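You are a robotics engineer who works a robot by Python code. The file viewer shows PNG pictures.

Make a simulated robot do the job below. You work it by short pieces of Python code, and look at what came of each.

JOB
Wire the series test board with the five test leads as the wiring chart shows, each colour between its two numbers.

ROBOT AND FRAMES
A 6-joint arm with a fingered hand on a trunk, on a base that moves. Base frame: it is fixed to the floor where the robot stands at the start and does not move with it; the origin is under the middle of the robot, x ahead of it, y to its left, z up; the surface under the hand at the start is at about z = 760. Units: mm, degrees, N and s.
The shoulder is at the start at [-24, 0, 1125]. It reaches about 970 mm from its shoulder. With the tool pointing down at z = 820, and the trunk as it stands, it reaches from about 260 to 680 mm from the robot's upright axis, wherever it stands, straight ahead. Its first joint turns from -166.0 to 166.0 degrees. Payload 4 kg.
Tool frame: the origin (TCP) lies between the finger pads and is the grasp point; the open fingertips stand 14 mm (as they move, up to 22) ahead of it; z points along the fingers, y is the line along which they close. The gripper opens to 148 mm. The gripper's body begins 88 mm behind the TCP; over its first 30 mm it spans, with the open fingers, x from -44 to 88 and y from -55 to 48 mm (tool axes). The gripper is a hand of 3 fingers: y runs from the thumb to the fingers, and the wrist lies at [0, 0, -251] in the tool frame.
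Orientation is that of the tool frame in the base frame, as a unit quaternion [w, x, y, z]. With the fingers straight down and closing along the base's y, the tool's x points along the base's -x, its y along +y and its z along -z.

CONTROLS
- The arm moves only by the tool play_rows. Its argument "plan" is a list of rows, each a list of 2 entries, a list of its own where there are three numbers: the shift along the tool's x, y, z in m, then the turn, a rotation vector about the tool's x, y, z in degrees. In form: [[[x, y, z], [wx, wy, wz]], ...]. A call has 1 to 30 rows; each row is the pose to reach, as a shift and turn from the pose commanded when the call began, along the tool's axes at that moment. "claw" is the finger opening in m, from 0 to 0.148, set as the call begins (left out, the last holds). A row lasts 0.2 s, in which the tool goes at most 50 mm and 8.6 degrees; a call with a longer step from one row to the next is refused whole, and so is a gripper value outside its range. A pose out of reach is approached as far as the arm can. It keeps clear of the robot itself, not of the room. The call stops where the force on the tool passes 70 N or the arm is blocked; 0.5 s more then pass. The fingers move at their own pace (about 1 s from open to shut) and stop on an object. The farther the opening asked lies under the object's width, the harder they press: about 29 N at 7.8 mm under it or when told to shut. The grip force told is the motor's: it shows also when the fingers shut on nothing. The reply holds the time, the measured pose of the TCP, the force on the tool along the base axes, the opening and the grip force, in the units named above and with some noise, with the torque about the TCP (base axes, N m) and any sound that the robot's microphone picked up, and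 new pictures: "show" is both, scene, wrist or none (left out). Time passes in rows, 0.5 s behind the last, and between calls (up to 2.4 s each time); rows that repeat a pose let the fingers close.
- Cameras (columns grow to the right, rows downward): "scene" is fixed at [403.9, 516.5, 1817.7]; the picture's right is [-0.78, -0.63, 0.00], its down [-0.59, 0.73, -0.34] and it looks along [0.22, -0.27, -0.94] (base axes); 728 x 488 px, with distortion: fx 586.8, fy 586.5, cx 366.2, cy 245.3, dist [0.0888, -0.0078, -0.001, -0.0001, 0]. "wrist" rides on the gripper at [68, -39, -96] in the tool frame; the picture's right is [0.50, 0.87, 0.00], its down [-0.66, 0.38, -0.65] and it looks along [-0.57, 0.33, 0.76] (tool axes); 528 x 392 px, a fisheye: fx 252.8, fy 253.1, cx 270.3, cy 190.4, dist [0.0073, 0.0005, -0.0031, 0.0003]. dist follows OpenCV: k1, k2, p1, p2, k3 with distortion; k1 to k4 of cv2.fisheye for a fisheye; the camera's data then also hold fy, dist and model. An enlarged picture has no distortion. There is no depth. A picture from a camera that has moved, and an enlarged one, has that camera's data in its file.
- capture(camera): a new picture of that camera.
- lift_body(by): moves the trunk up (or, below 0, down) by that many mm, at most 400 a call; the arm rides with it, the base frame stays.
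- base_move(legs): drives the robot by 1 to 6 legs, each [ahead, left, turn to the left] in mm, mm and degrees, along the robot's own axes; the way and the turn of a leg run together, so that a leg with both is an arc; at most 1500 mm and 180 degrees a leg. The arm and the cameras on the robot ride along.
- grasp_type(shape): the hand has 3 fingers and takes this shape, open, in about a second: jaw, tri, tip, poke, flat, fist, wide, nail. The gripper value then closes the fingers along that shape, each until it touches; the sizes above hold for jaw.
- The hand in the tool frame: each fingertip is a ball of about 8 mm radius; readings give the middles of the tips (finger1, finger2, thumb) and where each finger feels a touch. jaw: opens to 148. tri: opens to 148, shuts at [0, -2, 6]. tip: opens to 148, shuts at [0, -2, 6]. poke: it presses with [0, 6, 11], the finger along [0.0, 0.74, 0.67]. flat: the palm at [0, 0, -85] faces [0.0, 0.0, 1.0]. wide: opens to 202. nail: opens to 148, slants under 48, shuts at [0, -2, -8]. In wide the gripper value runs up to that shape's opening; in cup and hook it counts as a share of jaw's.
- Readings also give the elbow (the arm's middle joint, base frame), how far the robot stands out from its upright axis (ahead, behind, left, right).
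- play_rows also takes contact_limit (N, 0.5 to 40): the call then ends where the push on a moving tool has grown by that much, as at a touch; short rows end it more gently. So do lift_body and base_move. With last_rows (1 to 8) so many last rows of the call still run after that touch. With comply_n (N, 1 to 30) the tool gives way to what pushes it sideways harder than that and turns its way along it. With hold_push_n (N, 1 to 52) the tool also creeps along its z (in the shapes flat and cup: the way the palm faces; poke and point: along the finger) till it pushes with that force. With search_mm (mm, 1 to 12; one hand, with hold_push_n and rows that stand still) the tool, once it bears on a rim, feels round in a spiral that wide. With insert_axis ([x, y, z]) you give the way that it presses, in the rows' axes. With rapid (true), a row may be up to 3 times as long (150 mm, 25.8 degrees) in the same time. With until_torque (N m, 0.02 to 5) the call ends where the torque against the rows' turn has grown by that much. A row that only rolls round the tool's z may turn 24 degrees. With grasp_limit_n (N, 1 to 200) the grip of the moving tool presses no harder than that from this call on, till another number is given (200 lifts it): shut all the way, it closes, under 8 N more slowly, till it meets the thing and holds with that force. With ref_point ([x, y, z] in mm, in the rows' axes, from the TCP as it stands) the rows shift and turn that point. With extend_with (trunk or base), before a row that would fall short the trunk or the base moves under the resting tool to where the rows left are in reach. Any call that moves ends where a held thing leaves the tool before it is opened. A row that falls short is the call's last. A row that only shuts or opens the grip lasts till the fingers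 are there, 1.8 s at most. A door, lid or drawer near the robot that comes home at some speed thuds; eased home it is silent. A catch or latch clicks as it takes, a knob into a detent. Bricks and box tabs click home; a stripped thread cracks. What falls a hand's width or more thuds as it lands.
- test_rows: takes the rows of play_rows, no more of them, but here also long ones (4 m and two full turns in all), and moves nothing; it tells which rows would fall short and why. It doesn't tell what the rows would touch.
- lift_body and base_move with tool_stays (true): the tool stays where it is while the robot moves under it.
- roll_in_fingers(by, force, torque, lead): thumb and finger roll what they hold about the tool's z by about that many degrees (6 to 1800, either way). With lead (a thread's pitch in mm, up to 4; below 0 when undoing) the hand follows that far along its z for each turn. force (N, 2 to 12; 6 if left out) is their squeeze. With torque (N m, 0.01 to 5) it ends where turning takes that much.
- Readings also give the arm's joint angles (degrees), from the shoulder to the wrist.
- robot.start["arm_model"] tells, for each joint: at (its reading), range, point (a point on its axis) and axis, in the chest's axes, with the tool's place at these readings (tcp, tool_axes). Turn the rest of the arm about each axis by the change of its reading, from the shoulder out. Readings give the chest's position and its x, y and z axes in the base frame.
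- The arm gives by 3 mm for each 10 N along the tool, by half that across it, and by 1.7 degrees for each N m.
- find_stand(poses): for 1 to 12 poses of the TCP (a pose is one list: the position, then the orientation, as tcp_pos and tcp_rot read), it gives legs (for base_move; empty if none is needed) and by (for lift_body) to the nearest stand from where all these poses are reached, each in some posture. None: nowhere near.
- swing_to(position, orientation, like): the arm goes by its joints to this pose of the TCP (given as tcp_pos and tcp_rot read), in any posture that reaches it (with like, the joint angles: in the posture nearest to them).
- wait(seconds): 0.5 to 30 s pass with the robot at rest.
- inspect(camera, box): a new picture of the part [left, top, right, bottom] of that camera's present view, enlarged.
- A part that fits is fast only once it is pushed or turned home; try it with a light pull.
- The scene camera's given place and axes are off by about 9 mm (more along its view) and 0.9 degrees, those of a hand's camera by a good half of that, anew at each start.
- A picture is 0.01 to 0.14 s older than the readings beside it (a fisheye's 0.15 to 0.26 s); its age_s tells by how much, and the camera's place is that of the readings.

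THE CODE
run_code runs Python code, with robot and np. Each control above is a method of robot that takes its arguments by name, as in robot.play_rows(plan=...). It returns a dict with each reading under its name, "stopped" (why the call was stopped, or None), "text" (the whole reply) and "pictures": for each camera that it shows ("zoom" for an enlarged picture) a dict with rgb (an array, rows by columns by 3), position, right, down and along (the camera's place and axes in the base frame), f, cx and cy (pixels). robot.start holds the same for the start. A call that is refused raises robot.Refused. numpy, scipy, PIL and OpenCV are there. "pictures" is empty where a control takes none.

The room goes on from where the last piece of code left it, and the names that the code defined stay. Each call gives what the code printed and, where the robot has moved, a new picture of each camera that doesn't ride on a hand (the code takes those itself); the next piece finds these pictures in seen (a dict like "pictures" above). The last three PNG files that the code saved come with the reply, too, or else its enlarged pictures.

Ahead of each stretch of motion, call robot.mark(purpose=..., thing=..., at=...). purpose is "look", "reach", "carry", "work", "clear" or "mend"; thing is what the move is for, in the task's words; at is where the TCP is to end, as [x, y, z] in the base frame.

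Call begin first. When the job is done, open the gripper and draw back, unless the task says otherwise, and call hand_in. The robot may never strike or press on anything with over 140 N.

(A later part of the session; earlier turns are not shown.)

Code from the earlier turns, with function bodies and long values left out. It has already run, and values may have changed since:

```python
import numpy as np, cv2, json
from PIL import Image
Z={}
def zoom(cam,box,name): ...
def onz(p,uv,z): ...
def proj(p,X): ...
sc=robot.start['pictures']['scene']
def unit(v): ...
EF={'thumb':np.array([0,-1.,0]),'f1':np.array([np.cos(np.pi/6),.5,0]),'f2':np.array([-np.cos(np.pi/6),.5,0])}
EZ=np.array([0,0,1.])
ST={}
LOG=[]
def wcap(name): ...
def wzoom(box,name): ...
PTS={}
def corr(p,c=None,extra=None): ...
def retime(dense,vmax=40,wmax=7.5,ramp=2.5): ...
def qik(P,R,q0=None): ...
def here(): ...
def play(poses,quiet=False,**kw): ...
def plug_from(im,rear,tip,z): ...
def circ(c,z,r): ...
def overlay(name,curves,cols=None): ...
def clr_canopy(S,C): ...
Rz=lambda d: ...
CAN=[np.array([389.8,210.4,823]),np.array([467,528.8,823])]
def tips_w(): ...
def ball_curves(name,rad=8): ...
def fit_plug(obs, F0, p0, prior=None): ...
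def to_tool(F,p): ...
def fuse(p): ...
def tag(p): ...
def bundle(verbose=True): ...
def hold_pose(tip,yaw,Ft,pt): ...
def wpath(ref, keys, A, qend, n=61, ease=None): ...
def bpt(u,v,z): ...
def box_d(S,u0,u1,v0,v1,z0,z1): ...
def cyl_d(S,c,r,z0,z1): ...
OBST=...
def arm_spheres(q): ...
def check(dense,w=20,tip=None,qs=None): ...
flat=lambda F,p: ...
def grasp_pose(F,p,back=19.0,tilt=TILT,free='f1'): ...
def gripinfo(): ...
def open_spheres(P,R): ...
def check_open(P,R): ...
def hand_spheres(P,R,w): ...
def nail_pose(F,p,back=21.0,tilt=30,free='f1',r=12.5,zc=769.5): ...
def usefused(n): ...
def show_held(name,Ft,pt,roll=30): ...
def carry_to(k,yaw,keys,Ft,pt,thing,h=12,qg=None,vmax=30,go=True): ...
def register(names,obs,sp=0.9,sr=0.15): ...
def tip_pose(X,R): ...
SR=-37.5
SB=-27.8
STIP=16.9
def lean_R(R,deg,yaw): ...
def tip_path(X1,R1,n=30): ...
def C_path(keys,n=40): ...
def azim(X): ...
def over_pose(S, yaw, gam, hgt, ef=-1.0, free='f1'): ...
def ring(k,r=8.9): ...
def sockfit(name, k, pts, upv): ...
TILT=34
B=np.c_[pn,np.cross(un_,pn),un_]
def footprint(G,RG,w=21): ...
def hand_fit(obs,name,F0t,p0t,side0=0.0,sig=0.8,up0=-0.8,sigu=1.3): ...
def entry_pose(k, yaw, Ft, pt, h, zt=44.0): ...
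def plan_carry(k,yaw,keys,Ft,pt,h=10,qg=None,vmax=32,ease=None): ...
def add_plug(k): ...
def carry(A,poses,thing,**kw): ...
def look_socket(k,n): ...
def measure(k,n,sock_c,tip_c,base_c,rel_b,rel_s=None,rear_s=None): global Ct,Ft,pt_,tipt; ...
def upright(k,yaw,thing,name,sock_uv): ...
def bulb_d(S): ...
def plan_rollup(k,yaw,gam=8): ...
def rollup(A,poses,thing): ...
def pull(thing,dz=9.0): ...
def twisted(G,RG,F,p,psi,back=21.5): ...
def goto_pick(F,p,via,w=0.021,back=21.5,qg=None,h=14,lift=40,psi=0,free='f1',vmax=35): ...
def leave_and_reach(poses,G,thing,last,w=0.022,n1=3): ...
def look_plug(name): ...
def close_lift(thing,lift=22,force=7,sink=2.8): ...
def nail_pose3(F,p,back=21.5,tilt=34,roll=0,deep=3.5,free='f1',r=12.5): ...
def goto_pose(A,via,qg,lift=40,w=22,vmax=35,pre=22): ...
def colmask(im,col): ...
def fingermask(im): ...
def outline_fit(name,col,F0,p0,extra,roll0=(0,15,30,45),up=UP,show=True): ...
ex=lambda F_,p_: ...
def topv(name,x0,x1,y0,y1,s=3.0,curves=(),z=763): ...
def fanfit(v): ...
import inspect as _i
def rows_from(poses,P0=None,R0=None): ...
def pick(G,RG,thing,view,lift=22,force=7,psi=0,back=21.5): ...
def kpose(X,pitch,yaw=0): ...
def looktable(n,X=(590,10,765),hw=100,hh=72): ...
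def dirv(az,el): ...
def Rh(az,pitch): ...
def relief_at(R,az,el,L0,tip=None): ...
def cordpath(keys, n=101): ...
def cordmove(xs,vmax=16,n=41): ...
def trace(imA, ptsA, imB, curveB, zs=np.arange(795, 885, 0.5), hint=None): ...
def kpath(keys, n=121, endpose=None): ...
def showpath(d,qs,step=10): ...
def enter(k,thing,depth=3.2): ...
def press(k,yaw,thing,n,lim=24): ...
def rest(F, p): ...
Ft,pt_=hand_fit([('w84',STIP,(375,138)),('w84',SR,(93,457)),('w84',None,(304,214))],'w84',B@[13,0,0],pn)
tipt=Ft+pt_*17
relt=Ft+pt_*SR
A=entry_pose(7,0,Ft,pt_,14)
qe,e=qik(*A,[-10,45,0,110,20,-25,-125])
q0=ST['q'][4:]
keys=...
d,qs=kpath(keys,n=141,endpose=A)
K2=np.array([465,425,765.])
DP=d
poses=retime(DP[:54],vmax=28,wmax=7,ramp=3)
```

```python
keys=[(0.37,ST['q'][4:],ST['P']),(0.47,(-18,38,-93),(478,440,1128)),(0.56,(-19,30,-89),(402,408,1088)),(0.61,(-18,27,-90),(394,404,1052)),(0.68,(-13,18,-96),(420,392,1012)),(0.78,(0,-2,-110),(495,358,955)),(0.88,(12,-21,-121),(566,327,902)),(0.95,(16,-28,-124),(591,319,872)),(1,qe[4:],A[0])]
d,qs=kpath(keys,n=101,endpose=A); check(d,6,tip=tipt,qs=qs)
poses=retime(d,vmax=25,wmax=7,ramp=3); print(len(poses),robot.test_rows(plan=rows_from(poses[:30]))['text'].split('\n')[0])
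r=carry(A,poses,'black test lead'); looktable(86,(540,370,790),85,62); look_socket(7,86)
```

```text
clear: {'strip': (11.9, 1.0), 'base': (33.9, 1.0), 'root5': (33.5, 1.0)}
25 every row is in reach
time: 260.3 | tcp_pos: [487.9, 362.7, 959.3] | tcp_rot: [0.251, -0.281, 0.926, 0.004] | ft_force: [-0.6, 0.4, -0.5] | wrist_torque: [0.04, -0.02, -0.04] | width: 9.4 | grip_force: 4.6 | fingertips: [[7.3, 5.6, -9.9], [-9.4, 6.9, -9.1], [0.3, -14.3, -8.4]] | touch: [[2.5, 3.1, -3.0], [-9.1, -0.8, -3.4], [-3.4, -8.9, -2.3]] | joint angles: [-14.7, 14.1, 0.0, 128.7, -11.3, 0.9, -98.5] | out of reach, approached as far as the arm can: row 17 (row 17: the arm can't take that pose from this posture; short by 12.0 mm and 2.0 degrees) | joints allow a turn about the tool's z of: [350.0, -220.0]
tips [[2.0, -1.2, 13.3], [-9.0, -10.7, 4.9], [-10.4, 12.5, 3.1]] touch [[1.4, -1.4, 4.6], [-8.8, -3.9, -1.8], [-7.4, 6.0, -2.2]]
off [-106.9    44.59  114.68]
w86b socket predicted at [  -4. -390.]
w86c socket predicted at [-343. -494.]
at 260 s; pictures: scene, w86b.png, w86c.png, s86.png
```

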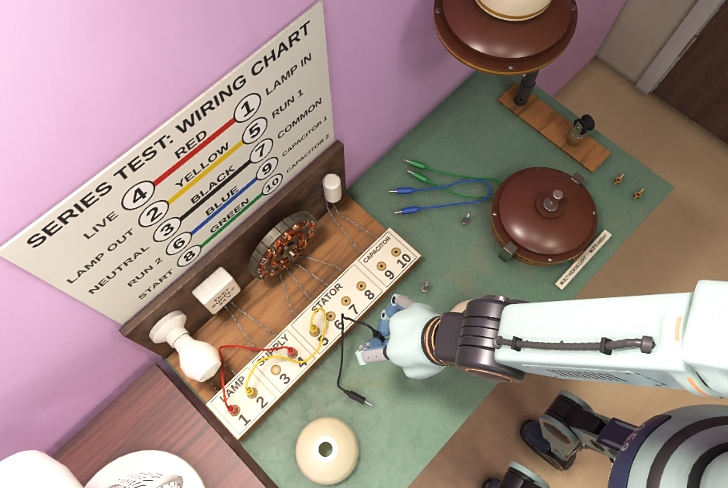

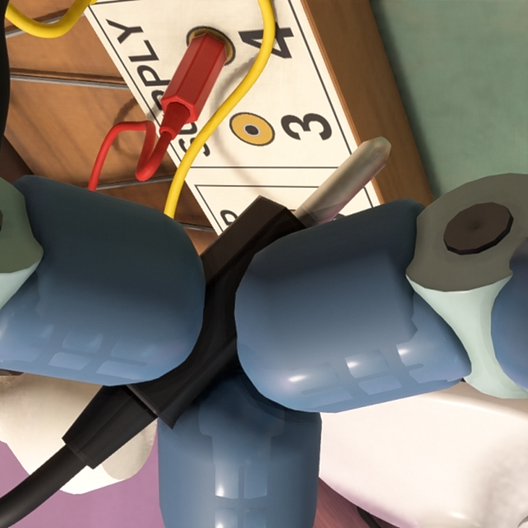

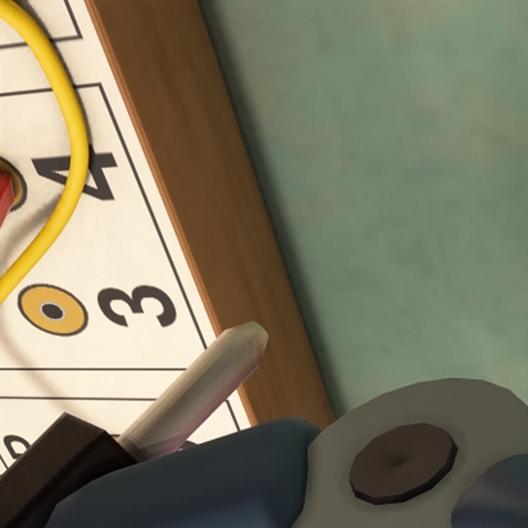

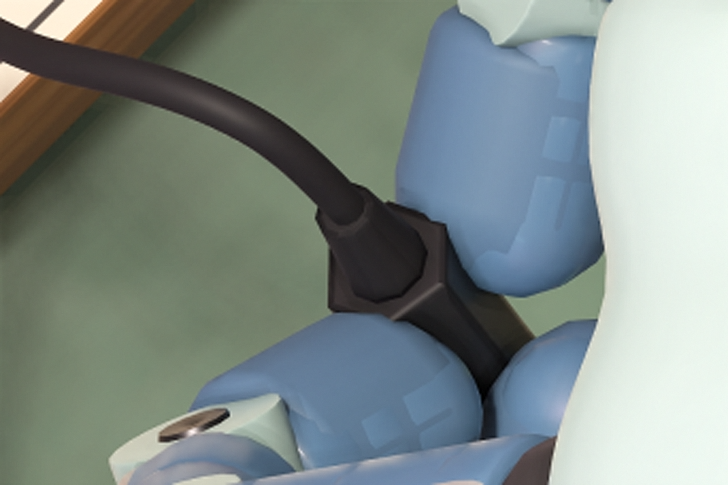

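```python
Ft,pt_=hand_fit([('w86b',STIP,(386,142)),('w86b',SR,(78,453)),('w86b',None,(309,216)),('s86',SR,(340,208)),('s86',SB,(388,262))],'w86b',Ft,pt_); tipt=Ft+pt_*17; relt=Ft+pt_*SR
A=entry_pose(7,0,Ft,pt_,14); qe,e=qik(*A,[-10,45,0,110,20,-25,-125]); print(A[0],qe)
q0=ST['q'][4:]
keys=[(0,q0,ST['P']),(0.2,q0+[2,-9,-3],(515,350,940)),(0.55,(8,-22,-118),(568,327,902)),(0.82,(16,-28,-124),(591,319,872)),(1,qe[4:],A[0])]
d,qs=kpath(keys,n=61,endpose=A); check(d,6,tip=tipt,qs=qs)
poses=retime(d,vmax=24,wmax=6,ramp=2); t=robot.test_rows(plan=rows_from(poses[:30]))['text'].split('\n')[0]; print(len(poses),t)
if t.startswith('every'):
    r=carry(A,poses,'black test lead'); looktable(87,(540,370,790),85,62); look_socket(7,88)
```

```text
res [-0.  -1.5  2.3  0.8 -1.3  1.7 -0.8 -2.8 -1.6 -0.2 -0.1  0.1] sd [0.34 0.39 0.36] [0.72 0.7 ]
face [12.99  2.38 -0.65] dir [ 1.    0.05 -0.01] angle to z 55.2
[598.34 319.02 843.47] [ -11.33   40.4     0.    117.49   17.87  -30.14 -125.  ]
clear: {'strip': (11.9, 1.0), 'base': (33.9, 1.0), 'root5': (31.6, 1.0)}
10 every row is in reach
time: 262.6 | tcp_pos: [599.6, 318.9, 846.0] | tcp_rot: [0.368, -0.212, 0.901, -0.086] | ft_force: [0.5, -0.1, -0.6] | wrist_torque: [0.0, -0.02, -0.02] | width: 9.3 | grip_force: 5.2 | fingertips: [[9.4, 4.8, -10.2], [-9.4, 6.9, -9.1], [0.3, -14.3, -8.4]] | touch: [[2.5, 4.2, -2.0], [-9.2, 1.8, -3.4], [-4.4, -9.2, -2.0]] | joint angles: [-11.5, 40.2, 0.0, 117.6, 17.9, -30.5, -124.9] | joints allow a turn about the tool's z of: [290.0, -40.0]
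tips [[3.0, 0.5, 14.4], [-9.0, -10.7, 4.9], [-10.4, 12.5, 3.1]] touch [[2.4, -2.4, 4.0], [-7.8, -6.2, -1.1], [-8.1, 5.8, -3.0]]
off [ 1.26 -0.12  2.53]
w88b socket predicted at [458.  41.]
w88c socket predicted at [371. 174.]
at 263 s; pictures: scene, w88b.png, w88c.png, s88.png
```

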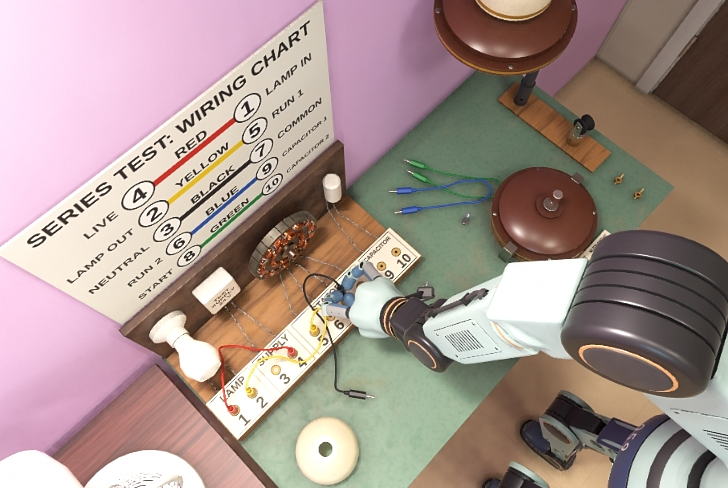

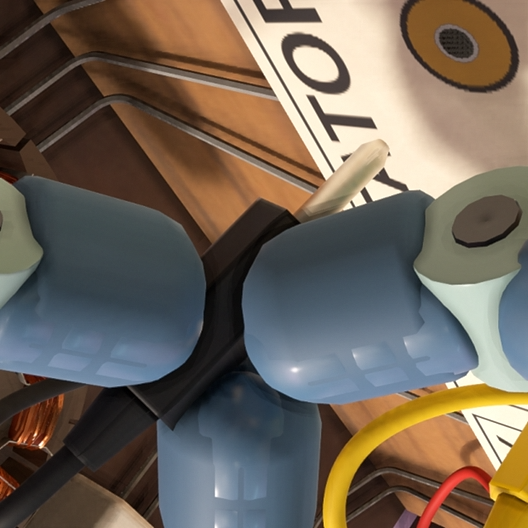

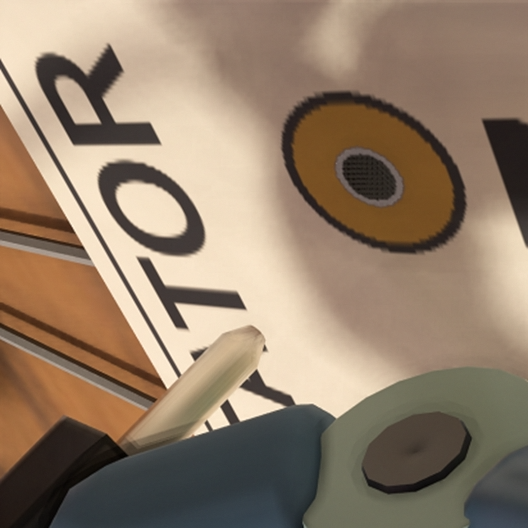

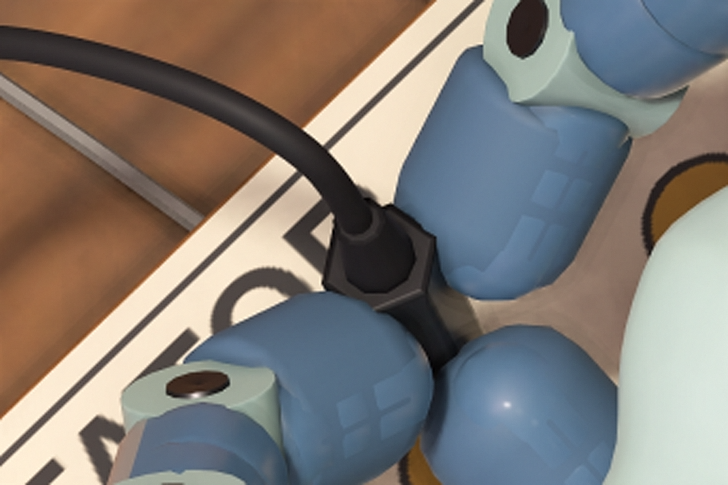

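```python
measure(7,88,(370,177),(259,331),(137,442),(78,456),(360,220),(380,256))
enter(7,'black test lead'); wzoom([225,110,345,240],'w89b'); wzoom([280,110,340,170],'w89c')
```

```text
reg [-0.06 -0.14 -0.17 -0.    0.    0.  ] [ 0.01 -0.03]
res [-2.1 -2.  -2.4  0.  -0.6  0.3 -0.7 -0.4 -0.2  0.  -0.   0. ] sd [0.41 0.29 0.33] [0.58 0.72]
face [12.53  2.49 -1.02] dir [ 1.    0.05 -0.  ] angle to z 55.9
tip-S [ 1.08  0.45 17.14] dir [-0.2  -0.   -0.98]
time: 265.0 | tcp_pos: [596.8, 318.4, 825.6] | tcp_rot: [0.368, -0.212, 0.901, -0.086] | ft_force: [-0.3, -1.4, -0.2] | wrist_torque: [0.0, -0.02, -0.02] | width: 10.3 | grip_force: 3.0 | fingertips: [[8.5, 4.9, -8.8], [-11.7, 5.8, -8.5], [0.3, -14.3, -8.4]] | touch: [-, [-9.4, -0.1, -2.6], [-5.0, -8.4, -2.2]] | joint angles: [-11.3, 43.2, 0.0, 117.0, 16.5, -32.7, -123.5] | joints allow a turn about the tool's z of: [290.0, -50.0]
tips [[3.2, 0.0, 12.8], [-10.7, -10.9, 3.0], [-10.4, 12.5, 3.1]] touch [None, [-8.2, -4.6, -2.4], [-8.3, 4.8, -2.9]]
tip-S [-1.05 -0.74 -3.5 ]
at 265 s; pictures: scene, w89b.png, w89c.png
```

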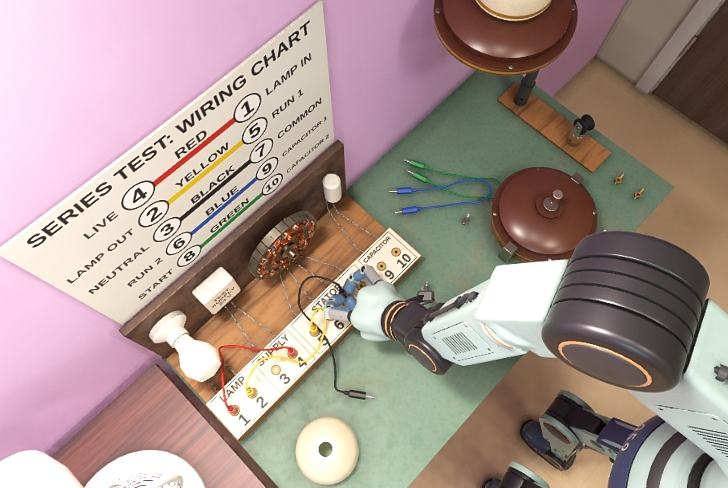

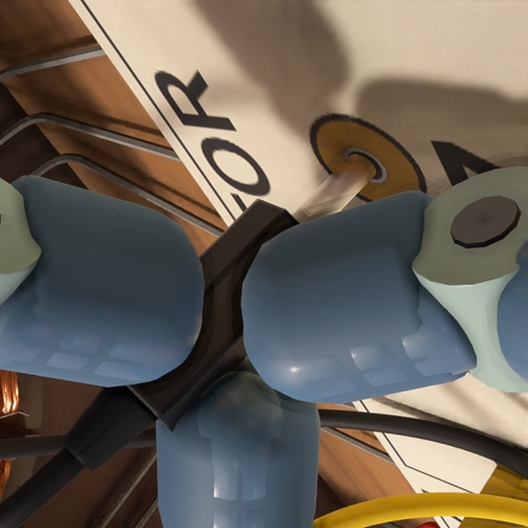

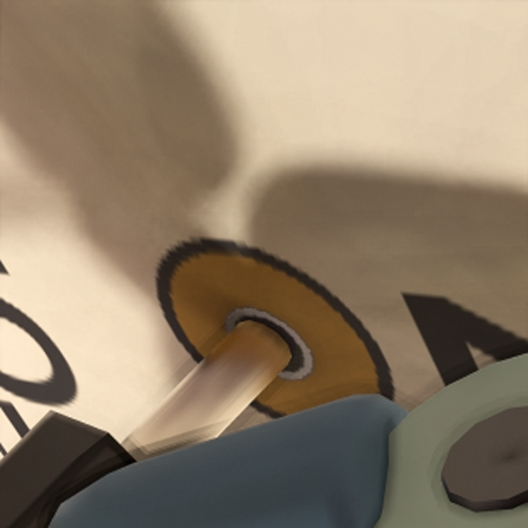

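```python
upright(7,0,'black test lead','w89c',(269,344)); wzoom([225,110,345,240],'w90b'); wcap('w90f')
u=proj(corr(sc),PTS['S6']+[0,0,15])[0]; zoom('scene',[int(u[0]-50),int(u[1]-45),int(u[0]+55),int(u[1]+35)],'s90')
```

```text
reg [ 0.41 -0.23  0.33 -0.   -0.    0.  ] [-0.07  0.  ]
C-S [ 6.33 -1.32 34.87]
clear: {'strip': (2.1, 1.0), 'base': (24.1, 1.0), 'plug5': (27.3, 1.0), 'root5': (21.9, 1.0)}
time: 266.7 | tcp_pos: [590.4, 318.4, 822.0] | tcp_rot: [0.327, -0.216, 0.917, -0.079] | ft_force: [0.3, 0.3, 2.6] | wrist_torque: [0.01, -0.02, 0.0] | width: 10.2 | grip_force: 6.6 | fingertips: [[7.1, 4.1, -9.7], [-11.5, 6.8, -7.7], [0.3, -14.3, -8.4]] | touch: [-, [-9.9, 1.0, -3.4], [-4.4, -9.5, -3.3]] | joint angles: [-11.4, 42.1, 0.0, 115.6, 20.1, -25.4, -127.1] | joints allow a turn about the tool's z of: [300.0, -40.0]
tips [[1.4, -0.0, 12.6], [-9.7, -11.6, 2.7], [-10.4, 12.5, 3.1]] touch [None, [-8.6, -5.8, -1.7], [-8.9, 6.0, -2.1]]
C-S [ 1.09 -0.71 30.85]
at 267 s; pictures: scene, w90b.png, w90f.png, s90.png
```

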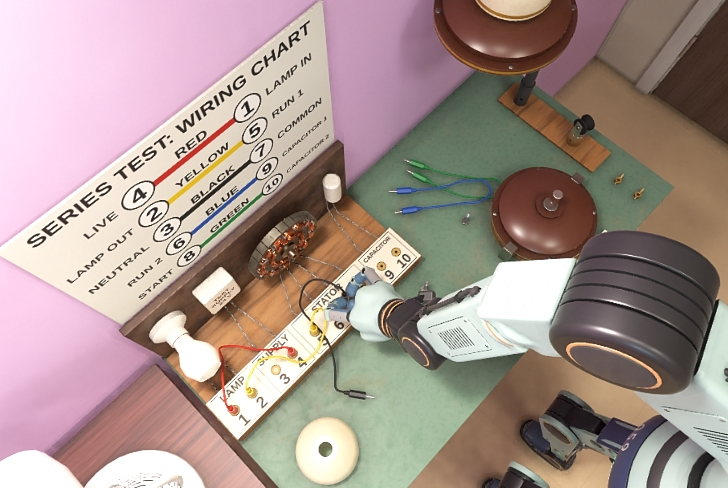

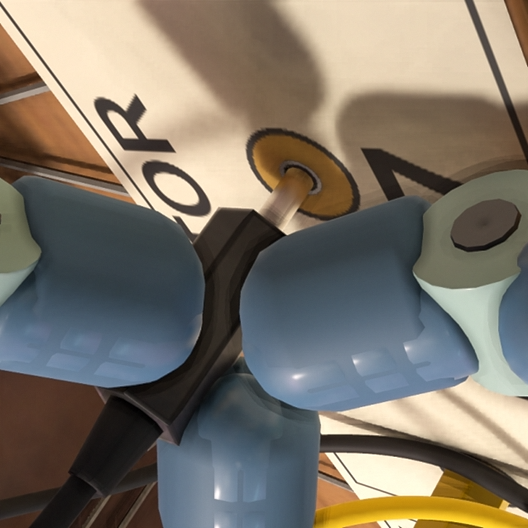

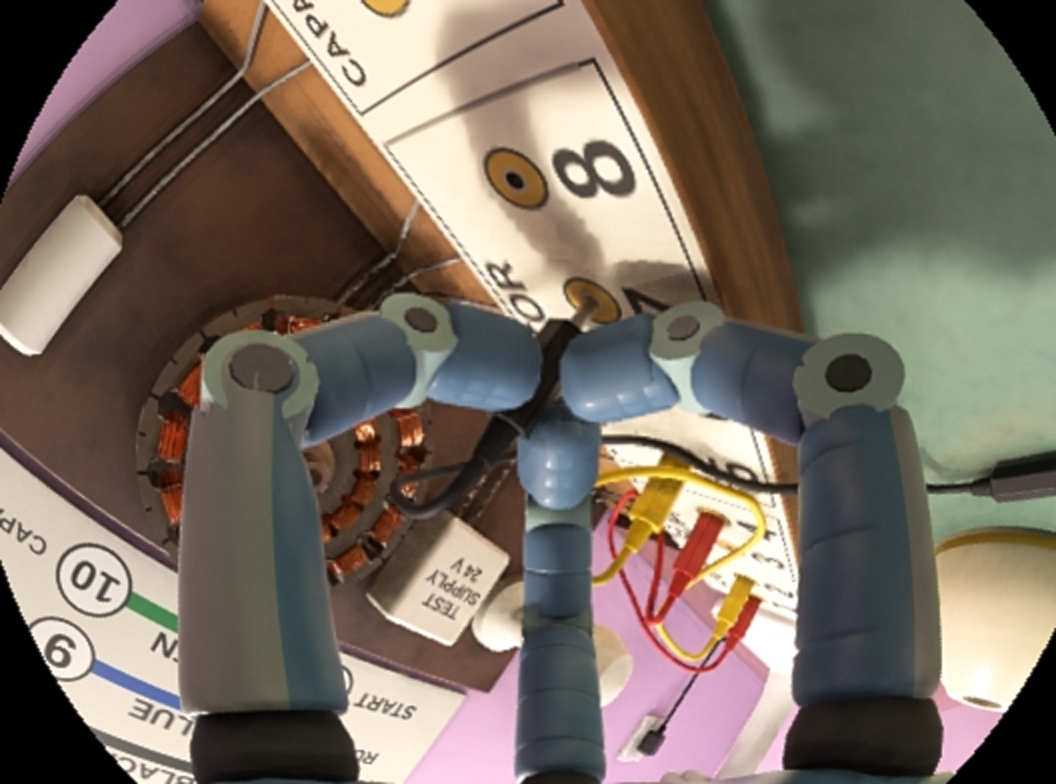

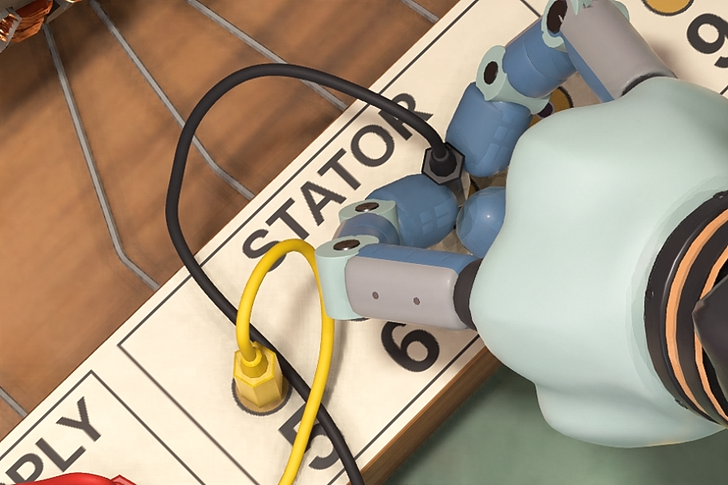

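```python
register(['w90b'],[('w90b','S7',(299,181))]); usefused('w90br')
def plan_rollup(k,yaw,gam=8,ef=0.0):
    S=PTS['S%d'%k]; A=over_pose(S,yaw,gam,9.5+22,ef=ef); qg=ST['q'].copy(); qg[4:]=[0,25,-110]; q1,e=qik(*A,qg); print(q1,round(e,3))
    d=wpath(ef*EF['f1']-8*EZ,[],A,q1); check(d,18,qs=ST['qs']); check([(A[0]-[0,0,10],A[1])]*2,8); return A,retime(d,wmax=6)
def rollup(A,poses,thing,w=0.017):
    robot.mark(purpose='work',thing=thing,at=A[0].round().tolist())
    r=play(poses,claw=w,grasp_limit_n=200,quiet=True); print('rolled',ST['P']-A[0],r['stopped'],r['ft_force'],r['fingertips'],r.get('touch'))
A,poses=plan_rollup(7,-6,9,ef=0.0); t=robot.test_rows(plan=rows_from(poses))['text'].split('\n')[0]; print(len(poses),t)
# how the earlier, good presses looked just before the grip
print([k for k in Z if k.startswith(('w31','w32','w33','w41','w48','w57','w58','w40','w47','w56'))])
for i,L in enumerate(LOG):
    if L.get('shape')=='nail' and L['grip_force']>14 and LOG[i-1]['grip_force']<5: print(round(L['time']),L['grip_force'],L['fingertips'],LOG[i-1]['fingertips'])
```

```text
reg [-0.45 -0.06 -0.67 -0.    0.01 -0.  ] [ 0.15 -0.13]
[ -9.08  44.67   0.    91.03  -7.41  28.3  -98.82] 0.0
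clear: {'strip': (-1.9, 0.0), 'base': (19.9, 0.0), 'plug5': (24.4, 0.0), 'root5': (19.7, 0.0)}
clear: {'strip': (8.3, 0.0), 'base': (30.3, 0.0), 'plug5': (23.2, 0.0), 'root5': (22.0, 0.0)}
8 every row is in reach
['w31b', 'w32b', 'w33b', 'w33c', 'w33br', 'w33cr', 'w40b', 'w40br', 'w41', 'w47b', 'w47f', 'w47br', 'w48', 'w56b', 'w56br', 'w57', 'w58', 'w58f']
83 18.9 [[8.8, 4.7, -7.8], [-8.4, 6.2, -7.6], [-0.3, -16.1, -9.0]] [[14.2, 7.5, -8.2], [-15.1, 7.5, -7.6], [-0.2, -17.2, -7.4]]
111 15.2 [[7.1, 4.2, -7.9], [-10.6, 5.4, -8.6], [0.0, -14.5, -8.8]] [[14.4, 9.8, -7.8], [-15.0, 9.4, -7.7], [0.1, -17.1, -7.1]]
136 18.6 [[8.3, 4.2, -8.5], [-13.2, 6.2, -9.4], [-0.6, -12.8, -8.8]] [[14.7, 9.3, -7.6], [-15.3, 10.0, -8.2], [-0.2, -16.3, -8.0]]
162 23.0 [[10.0, 6.7, -7.7], [-8.5, 4.4, -8.2], [0.3, -9.6, -8.3]] [[15.0, 8.0, -9.5], [-15.4, 8.3, -8.3], [-0.9, -17.1, -7.7]]
229 17.4 [[6.7, 3.4, -8.1], [-12.2, 8.3, -7.7], [0.2, -14.7, -7.8]] [[15.4, 7.4, -7.2], [-15.1, 7.8, -8.1], [-0.6, -16.8, -7.7]]
at 267 s; pictures: scene
```

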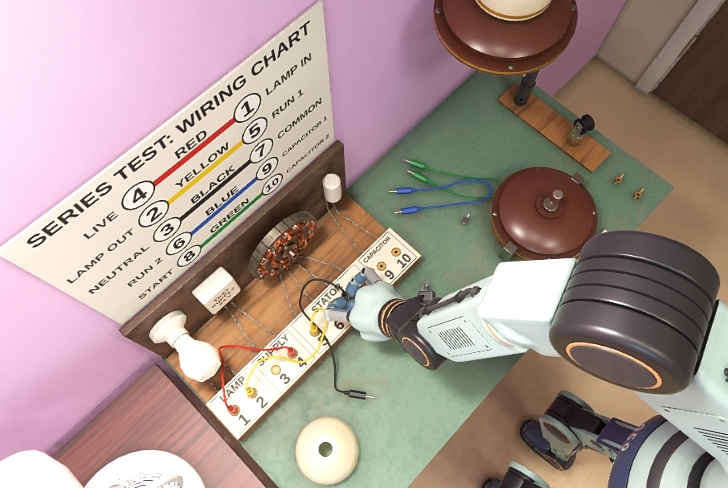

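```python
rollup(A,poses,'black test lead'); wzoom([225,110,345,240],'w91b')
```

```text
rolled [ 1.99 -0.05 -0.76] None [0.7, -0.2, 0.1] [[14.2, 8.3, -8.3], [-14.1, 8.8, -7.9], [-0.3, -15.7, -8.0]] None
at 269 s; pictures: scene, w91b.png
```

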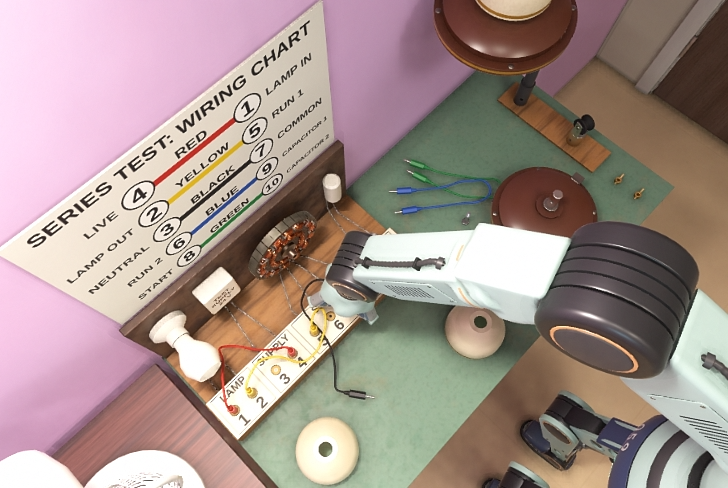

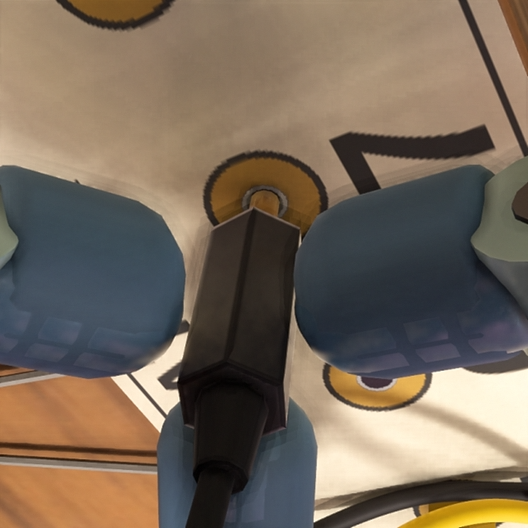

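```python
def standing(k,name,sock,rear,rel):
    register([name],[(name,'S%d'%k,sock)]); n=name+'r'; S=PTS['S%d'%k]
    def prior(F,p):
        s=(S[2]-2-F[2])/p[2]; X=F+s*p; return [(X[0]-S[0])/0.4,(X[1]-S[1])/0.4,(F[2]-S[2]-9.5)/0.8]
    Fs,ps=fit_plug([(n,SB,rear),(n,SR,rel)],S+[0,0,9.5],np.array([0.01,0,-1.]),prior)
    P_,R_=Z[n]['P'],Z[n]['R']; Ft_=R_.T@(Fs-P_); p_=R_.T@ps; X=Ft_+p_*(-8-Ft_[2])/p_[2]
    print('face h',round(Fs[2]-S[2],1),'lean',np.degrees(-ps[:2]).round(1),'off-centre tool',X[:2].round(1),'world',(R_@np.r_[X[:2],0]).round(1),'along f1',round(X@EF['f1'],1))
    return R_@np.r_[X[:2],0]
off=standing(3,'w80b',(246,198),(180,410),(158,491))
off=standing(7,'w91b',(265,203),(232,400),(220,474))
```

```text
reg [ 0.18 -0.08 -0.08 -0.   -0.   -0.  ] [-0.04 -0.04]
res [-0.1  2.1  0.2 -1.8  0.1  0.1 -0. ] sd [0.3  0.39 0.79] [1.91 0.58]
face h 9.4 lean [3.6 7. ] off-centre tool [-6.1 -2.8] world [4.1 5.2 1. ] along f1 -6.7
reg [-0.59 -0.77 -0.76 -0.01  0.01  0.  ] [ 0.03 -0.31]
res [-0.1  1.   0.1 -0.8 -0.  -0.  -0. ] sd [0.35 0.37 0.79] [1.12 1.02]
face h 9.4 lean [-0.5 -1.3] off-centre tool [ 1.2 -0. ] world [-1.1 -0.5 -0.2] along f1 1.0
at 269 s; pictures: none, as the robot has not moved
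```

```python
r=press(7,-6,'black test lead',92)
```

```text
grip 22.5 [-3.7, 0.7, -0.8] [[10.5, 6.8, -8.9], [-7.9, 5.4, -9.9], [-0.1, -10.6, -9.3]]
time: 272.6 | tcp_pos: [594.7, 317.6, 809.5] | tcp_rot: [0.074, -0.209, 0.975, -0.024] | ft_force: [-1.4, -0.6, 15.4] | wrist_torque: [0.04, 0.12, 0.01] | width: 7.7 | grip_force: 26.0 | fingertips: [[11.5, 6.7, -8.7], [-9.3, 4.9, -8.8], [-0.1, -10.6, -9.3]] | touch: [[7.0, 3.6, -2.0], [-3.2, 2.4, -5.7], [1.2, -5.4, -6.1]] | joint angles: [-9.1, 46.6, 0.0, 90.0, -7.3, 27.5, -98.9] | joints allow a turn about the tool's z of: [270.0, -70.0] | heard: snap
went [  0.7  -0.2 -12.1] above panel 9.635895731629034
at 273 s; pictures: scene, w92.png
```

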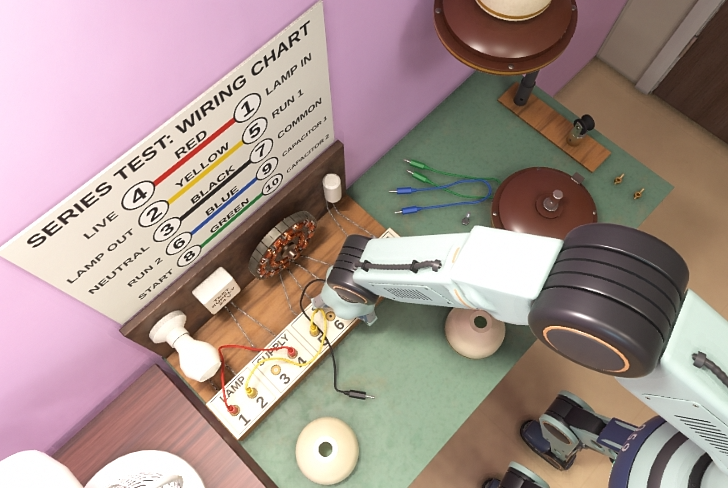

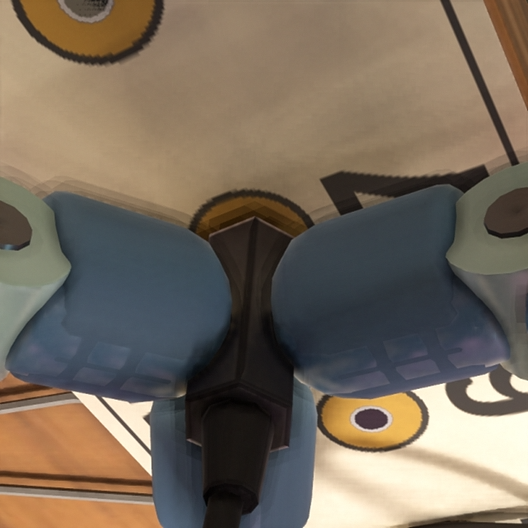

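```python
pull('black test lead',10.5); add_plug(7); OBST['root7']=lambda S:cyl_d(S,PTS['S7'],2.0,838,856)
u=proj(corr(sc),np.array([470,425,770.]))[0]; zoom('scene',[int(u[0]-36),int(u[1]-26),int(u[0]+36),int(u[1]+22)],'s93'); wcap('w93f')
```

```text
pull [1.7, -1.6, -0.2] moved [0.  0.7 1.7] 18.4 []
at 274 s; pictures: scene, s93.png, w93f.png
```

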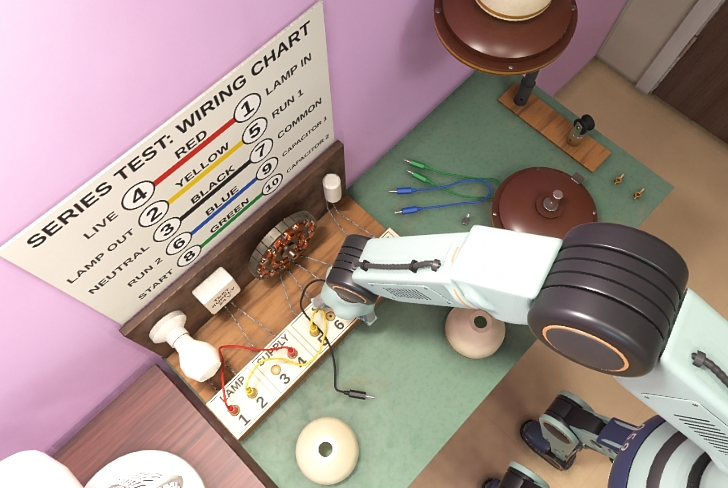

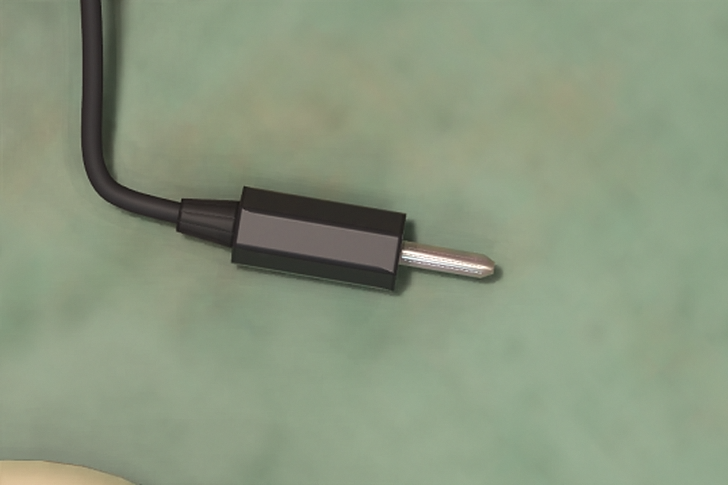

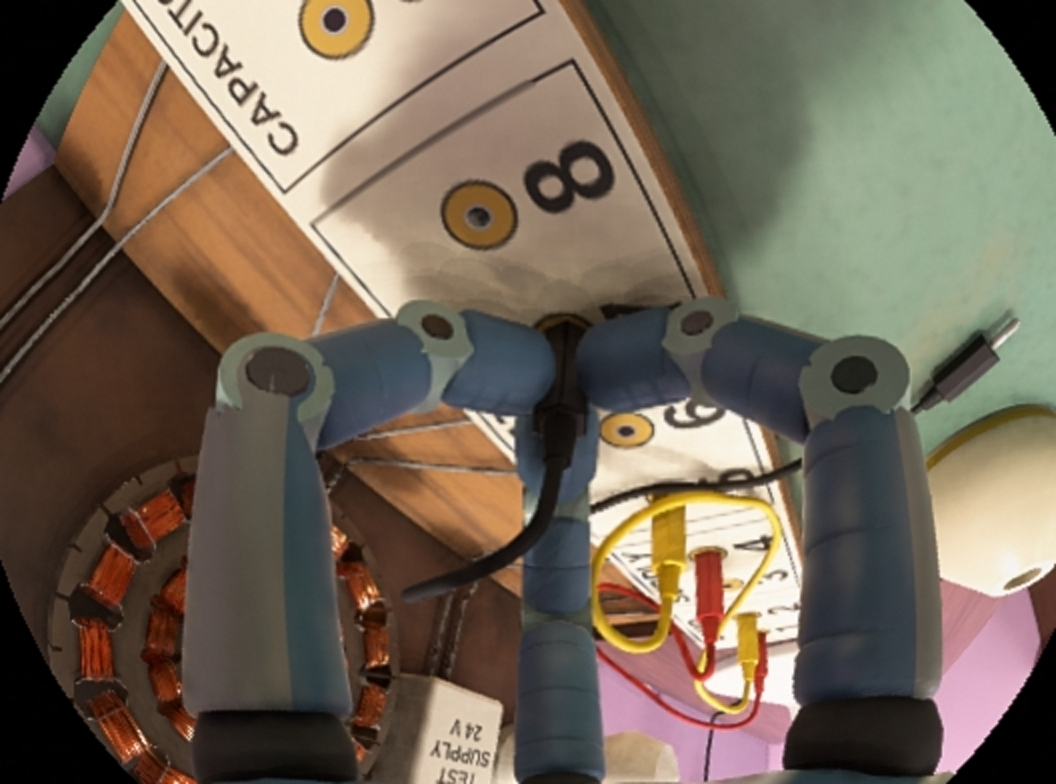

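```python
P0,R0=here(); robot.mark(purpose='work',thing='black test lead',at=(P0+[0,0,1]).round().tolist())
r=play([(P0+[0,0,z],R0) for z in (1.5,2.8,2.8)],quiet=True); print(r['ft_force'],ST['P']-P0,r['grip_force'],[l for l in r['text'].split('\n') if 'heard' in l or 'mean' in l])
a,b=plug_from('s93',(238,225),(496,268),765.5); p=unit(b-a); F=a+p*27.8
F,p=fit_plug([('s93',STIP,(496,268)),('s93',SB,(238,225)),('s93',SR,(180,215)),('s93',0,(400,252))],F,p,flat); print(F,p)
G,RG,poses=goto_pick(F,p,via=[(0.3,(572,322,888)),(0.62,(490,395,850))],qg=[-19,59,0,79,-18,66,-134],lift=48,h=15)
Image.fromarray(overlay('s93',footprint(G,RG),[(0,255,255)])).save('fit.png'); print([P.round(0).tolist() for P,R in poses])
```

```text
[3.1, -0.4, -0.7] [-1.  -1.4  0.8] 25.7 []
res [ 0.5  0.1 -0.4 -0.1  0.3  0.1 -0.5 -0.1  0.   0. ] sd [0.22 0.23 0.5 ] [0.55 0.57]
[467.87 419.79 765.5 ] [-0.87 -0.49 -0.  ]
goal joints [ -23.32   66.53    0.     58.94   -5.88   81.55 -122.38] 0.0
clear: {'table': (12.4, 1.0), 'strip': (5.7, 1.0), 'base': (15.5, 1.0), 'plug4': (29.8, 1.0), 'root4': (24.5, 1.0), 'plug7': (14.5, 0.0), 'root7': (8.3, 0.0), 'can2': (-11.5, 1.0)}
clear: {'table': (-2.6, 0.0), 'strip': (3.4, 0.0), 'base': (6.6, 0.0), 'plug4': (21.8, 0.0), 'root4': (18.5, 0.0), 'can2': (-10.7, 0.0)}
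13 every row is in reach
[[594.0, 317.0, 818.0], [593.0, 317.0, 838.0], [589.0, 317.0, 868.0], [568.0, 324.0, 880.0], [547.0, 337.0, 874.0], [527.0, 353.0, 867.0], [509.0, 368.0, 859.0], [495.0, 382.0, 850.0], [487.0, 395.0, 841.0], [482.0, 410.0, 828.0], [479.0, 425.0, 807.0], [478.0, 426.0, 788.0], [478.0, 426.0, 781.0]]
at 275 s; pictures: scene, fit.png
```

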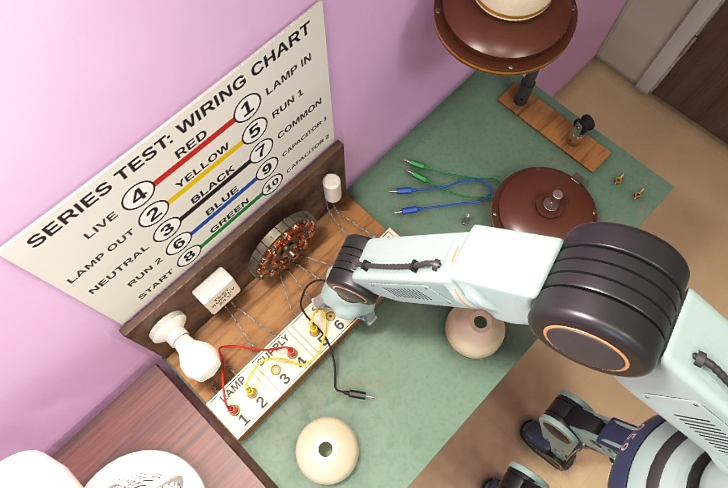

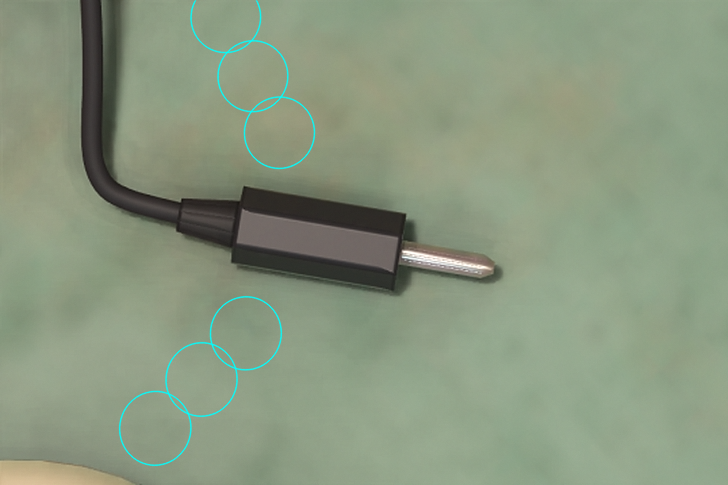

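```python
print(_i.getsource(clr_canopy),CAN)
for rot in (-12,-16,-20,-24):
    c0=F-p*5; p2=Rz(rot)@p; F2=c0+p2*5; G2,RG2=nail_pose(F2,p2,21.5,TILT); Gl,Rl=twisted(G,RG,F,p,rot)
    print(rot,'land',end=' '); check([(Gl,Rl)]*2,24); print('   final',(G2-Gl).round(1),end=' '); check([(G2,RG2)]*2,24)
wzoom([225,110,345,240],'w93')
```

```text
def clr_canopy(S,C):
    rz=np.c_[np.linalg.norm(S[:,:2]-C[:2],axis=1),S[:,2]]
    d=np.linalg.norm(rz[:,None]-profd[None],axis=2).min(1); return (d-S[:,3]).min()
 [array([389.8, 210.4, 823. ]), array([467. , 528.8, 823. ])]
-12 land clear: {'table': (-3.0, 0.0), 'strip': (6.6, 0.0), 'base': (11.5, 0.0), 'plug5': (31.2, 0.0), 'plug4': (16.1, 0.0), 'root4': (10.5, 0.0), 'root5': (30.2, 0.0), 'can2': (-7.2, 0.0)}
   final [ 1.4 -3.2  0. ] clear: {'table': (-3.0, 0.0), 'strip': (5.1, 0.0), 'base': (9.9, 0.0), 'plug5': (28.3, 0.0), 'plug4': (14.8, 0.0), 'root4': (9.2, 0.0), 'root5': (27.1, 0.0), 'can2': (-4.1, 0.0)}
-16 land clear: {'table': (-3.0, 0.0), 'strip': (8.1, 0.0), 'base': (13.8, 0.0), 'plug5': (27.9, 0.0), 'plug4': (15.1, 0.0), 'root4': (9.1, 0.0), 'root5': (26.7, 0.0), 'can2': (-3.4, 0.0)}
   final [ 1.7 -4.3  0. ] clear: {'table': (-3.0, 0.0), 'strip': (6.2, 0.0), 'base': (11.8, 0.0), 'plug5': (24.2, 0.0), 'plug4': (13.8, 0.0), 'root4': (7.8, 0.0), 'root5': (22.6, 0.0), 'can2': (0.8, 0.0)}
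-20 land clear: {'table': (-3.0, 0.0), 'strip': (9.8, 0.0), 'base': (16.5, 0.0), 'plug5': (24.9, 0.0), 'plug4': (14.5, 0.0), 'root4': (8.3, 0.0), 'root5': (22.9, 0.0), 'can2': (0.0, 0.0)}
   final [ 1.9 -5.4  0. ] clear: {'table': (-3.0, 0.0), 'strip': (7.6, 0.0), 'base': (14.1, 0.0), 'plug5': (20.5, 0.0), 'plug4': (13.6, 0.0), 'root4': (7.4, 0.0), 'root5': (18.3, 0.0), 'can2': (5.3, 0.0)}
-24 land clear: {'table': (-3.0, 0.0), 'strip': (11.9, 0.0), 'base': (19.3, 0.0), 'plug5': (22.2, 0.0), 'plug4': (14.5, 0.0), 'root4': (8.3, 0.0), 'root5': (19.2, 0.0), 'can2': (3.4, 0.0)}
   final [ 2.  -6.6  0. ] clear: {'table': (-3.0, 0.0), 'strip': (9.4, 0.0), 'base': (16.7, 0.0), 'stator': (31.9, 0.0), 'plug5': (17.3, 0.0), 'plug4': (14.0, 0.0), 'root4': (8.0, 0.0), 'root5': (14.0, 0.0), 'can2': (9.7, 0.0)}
at 275 s; pictures: w93.png
```

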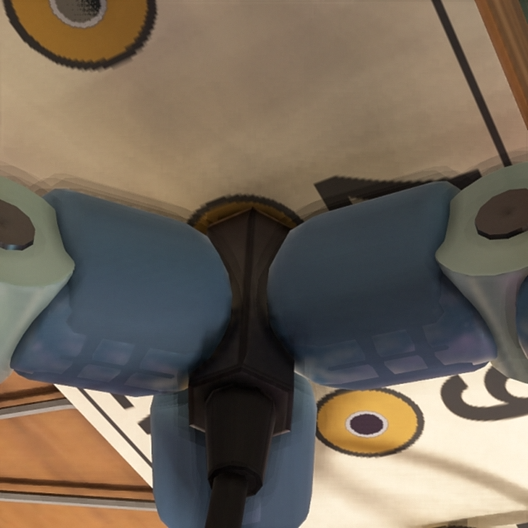

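```python
P0,R0=here(); robot.mark(purpose='work',thing='black test lead',at=(P0+[0,0,1]).round().tolist())
r=play([(P0+[0.5,0,z],R0) for z in (1.5,3,3,3)],quiet=True); print(r['ft_force'],ST['P']-P0,r['grip_force'],[l for l in r['text'].split('\n') if 'heard' in l or 'mean' in l]); wzoom([225,110,345,240],'w94')
```

```text
[-0.1, 0.9, -7.3] [0.2 0.3 1.6] 25.7 ['mean force: [0.77, -0.58, -7.52]']
at 276 s; pictures: scene, w94.png
```

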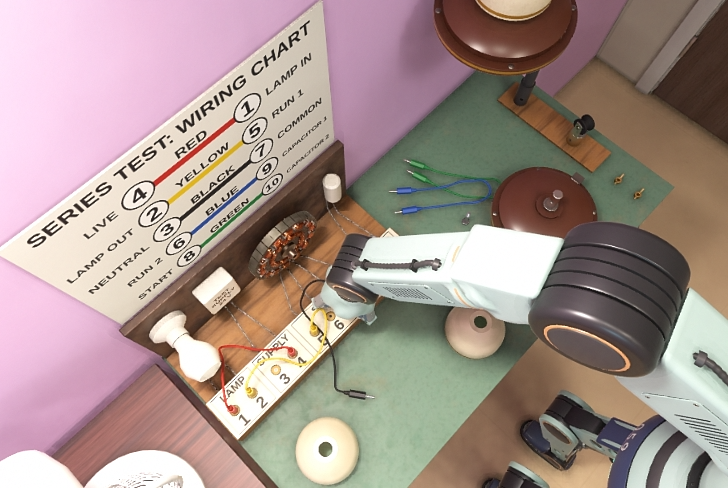

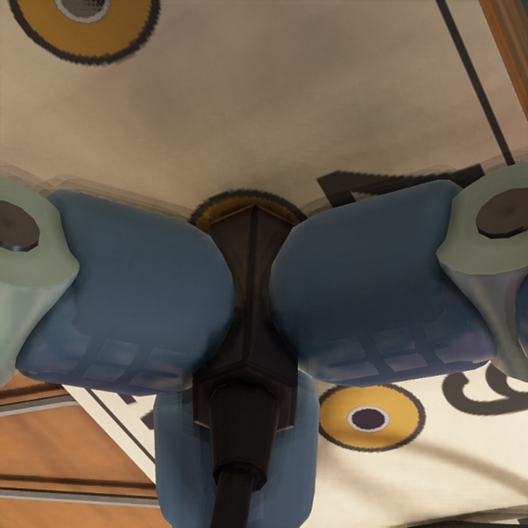

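```python
def pull(thing,Fz=4.0):
    P0,R0=here(); dz=0.68*(ST['r']['ft_force'][2]+Fz)
    robot.mark(purpose='work',thing=thing,at=(P0+[0,0,2]).round().tolist())
    r=play([(P0+[-0.3,0,z],R0) for z in (dz*.4,dz*.75,dz,dz,dz)],quiet=True); print('pull',round(dz,1),r['ft_force'],'moved',ST['P']-P0,r['grip_force'],[l for l in r['text'].split('\n') if 'heard' in l or 'mean' in l])
G,RG,poses=goto_pick(F,p,via=[(0.3,(572,322,890)),(0.62,(490,392,852))],qg=[-19,59,0,79,-18,66,-110],lift=50,h=17,psi=-24,w=0.024)
r=leave_and_reach(poses,G,'black test lead','black test lead',w=0.024); look_plug('w95')
```

```text
goal joints [ -18.62   65.25    0.     61.16    5.5    79.51 -108.51] 0.0
clear: {'table': (14.0, 1.0), 'strip': (17.4, 1.0), 'base': (26.3, 1.0), 'plug5': (31.4, 1.0), 'plug4': (24.7, 1.0), 'root4': (18.0, 1.0), 'root5': (25.8, 1.0), 'plug7': (18.0, 0.0), 'root7': (11.0, 0.0), 'can2': (6.2, 1.0)}
clear: {'table': (-3.0, 0.0), 'strip': (3.0, 0.0), 'base': (6.1, 0.0), 'plug5': (22.2, 1.0), 'plug4': (14.5, 1.0), 'root4': (8.3, 1.0), 'root5': (19.2, 1.0), 'can2': (-10.5, 0.0)}
11 every row is in reach
time: 280.1 | tcp_pos: [476.2, 428.4, 788.0] | tcp_rot: [-0.282, -0.289, 0.913, 0.063] | ft_force: [0.2, 0.4, 0.0] | wrist_torque: [-0.03, 0.01, 0.02] | width: 24.7 | grip_force: 0.1 | fingertips: [[18.4, 9.8, -8.0], [-17.4, 10.3, -8.3], [0.3, -20.2, -8.2]] | joint angles: [-18.7, 64.4, 0.0, 62.1, 5.4, 79.2, -108.5] | joints allow a turn about the tool's z of: [280.0, -60.0]
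hand off goal [-2.6   3.73 21.88]
at 280 s; pictures: scene, w95.png, w95f.png, fit.png
```

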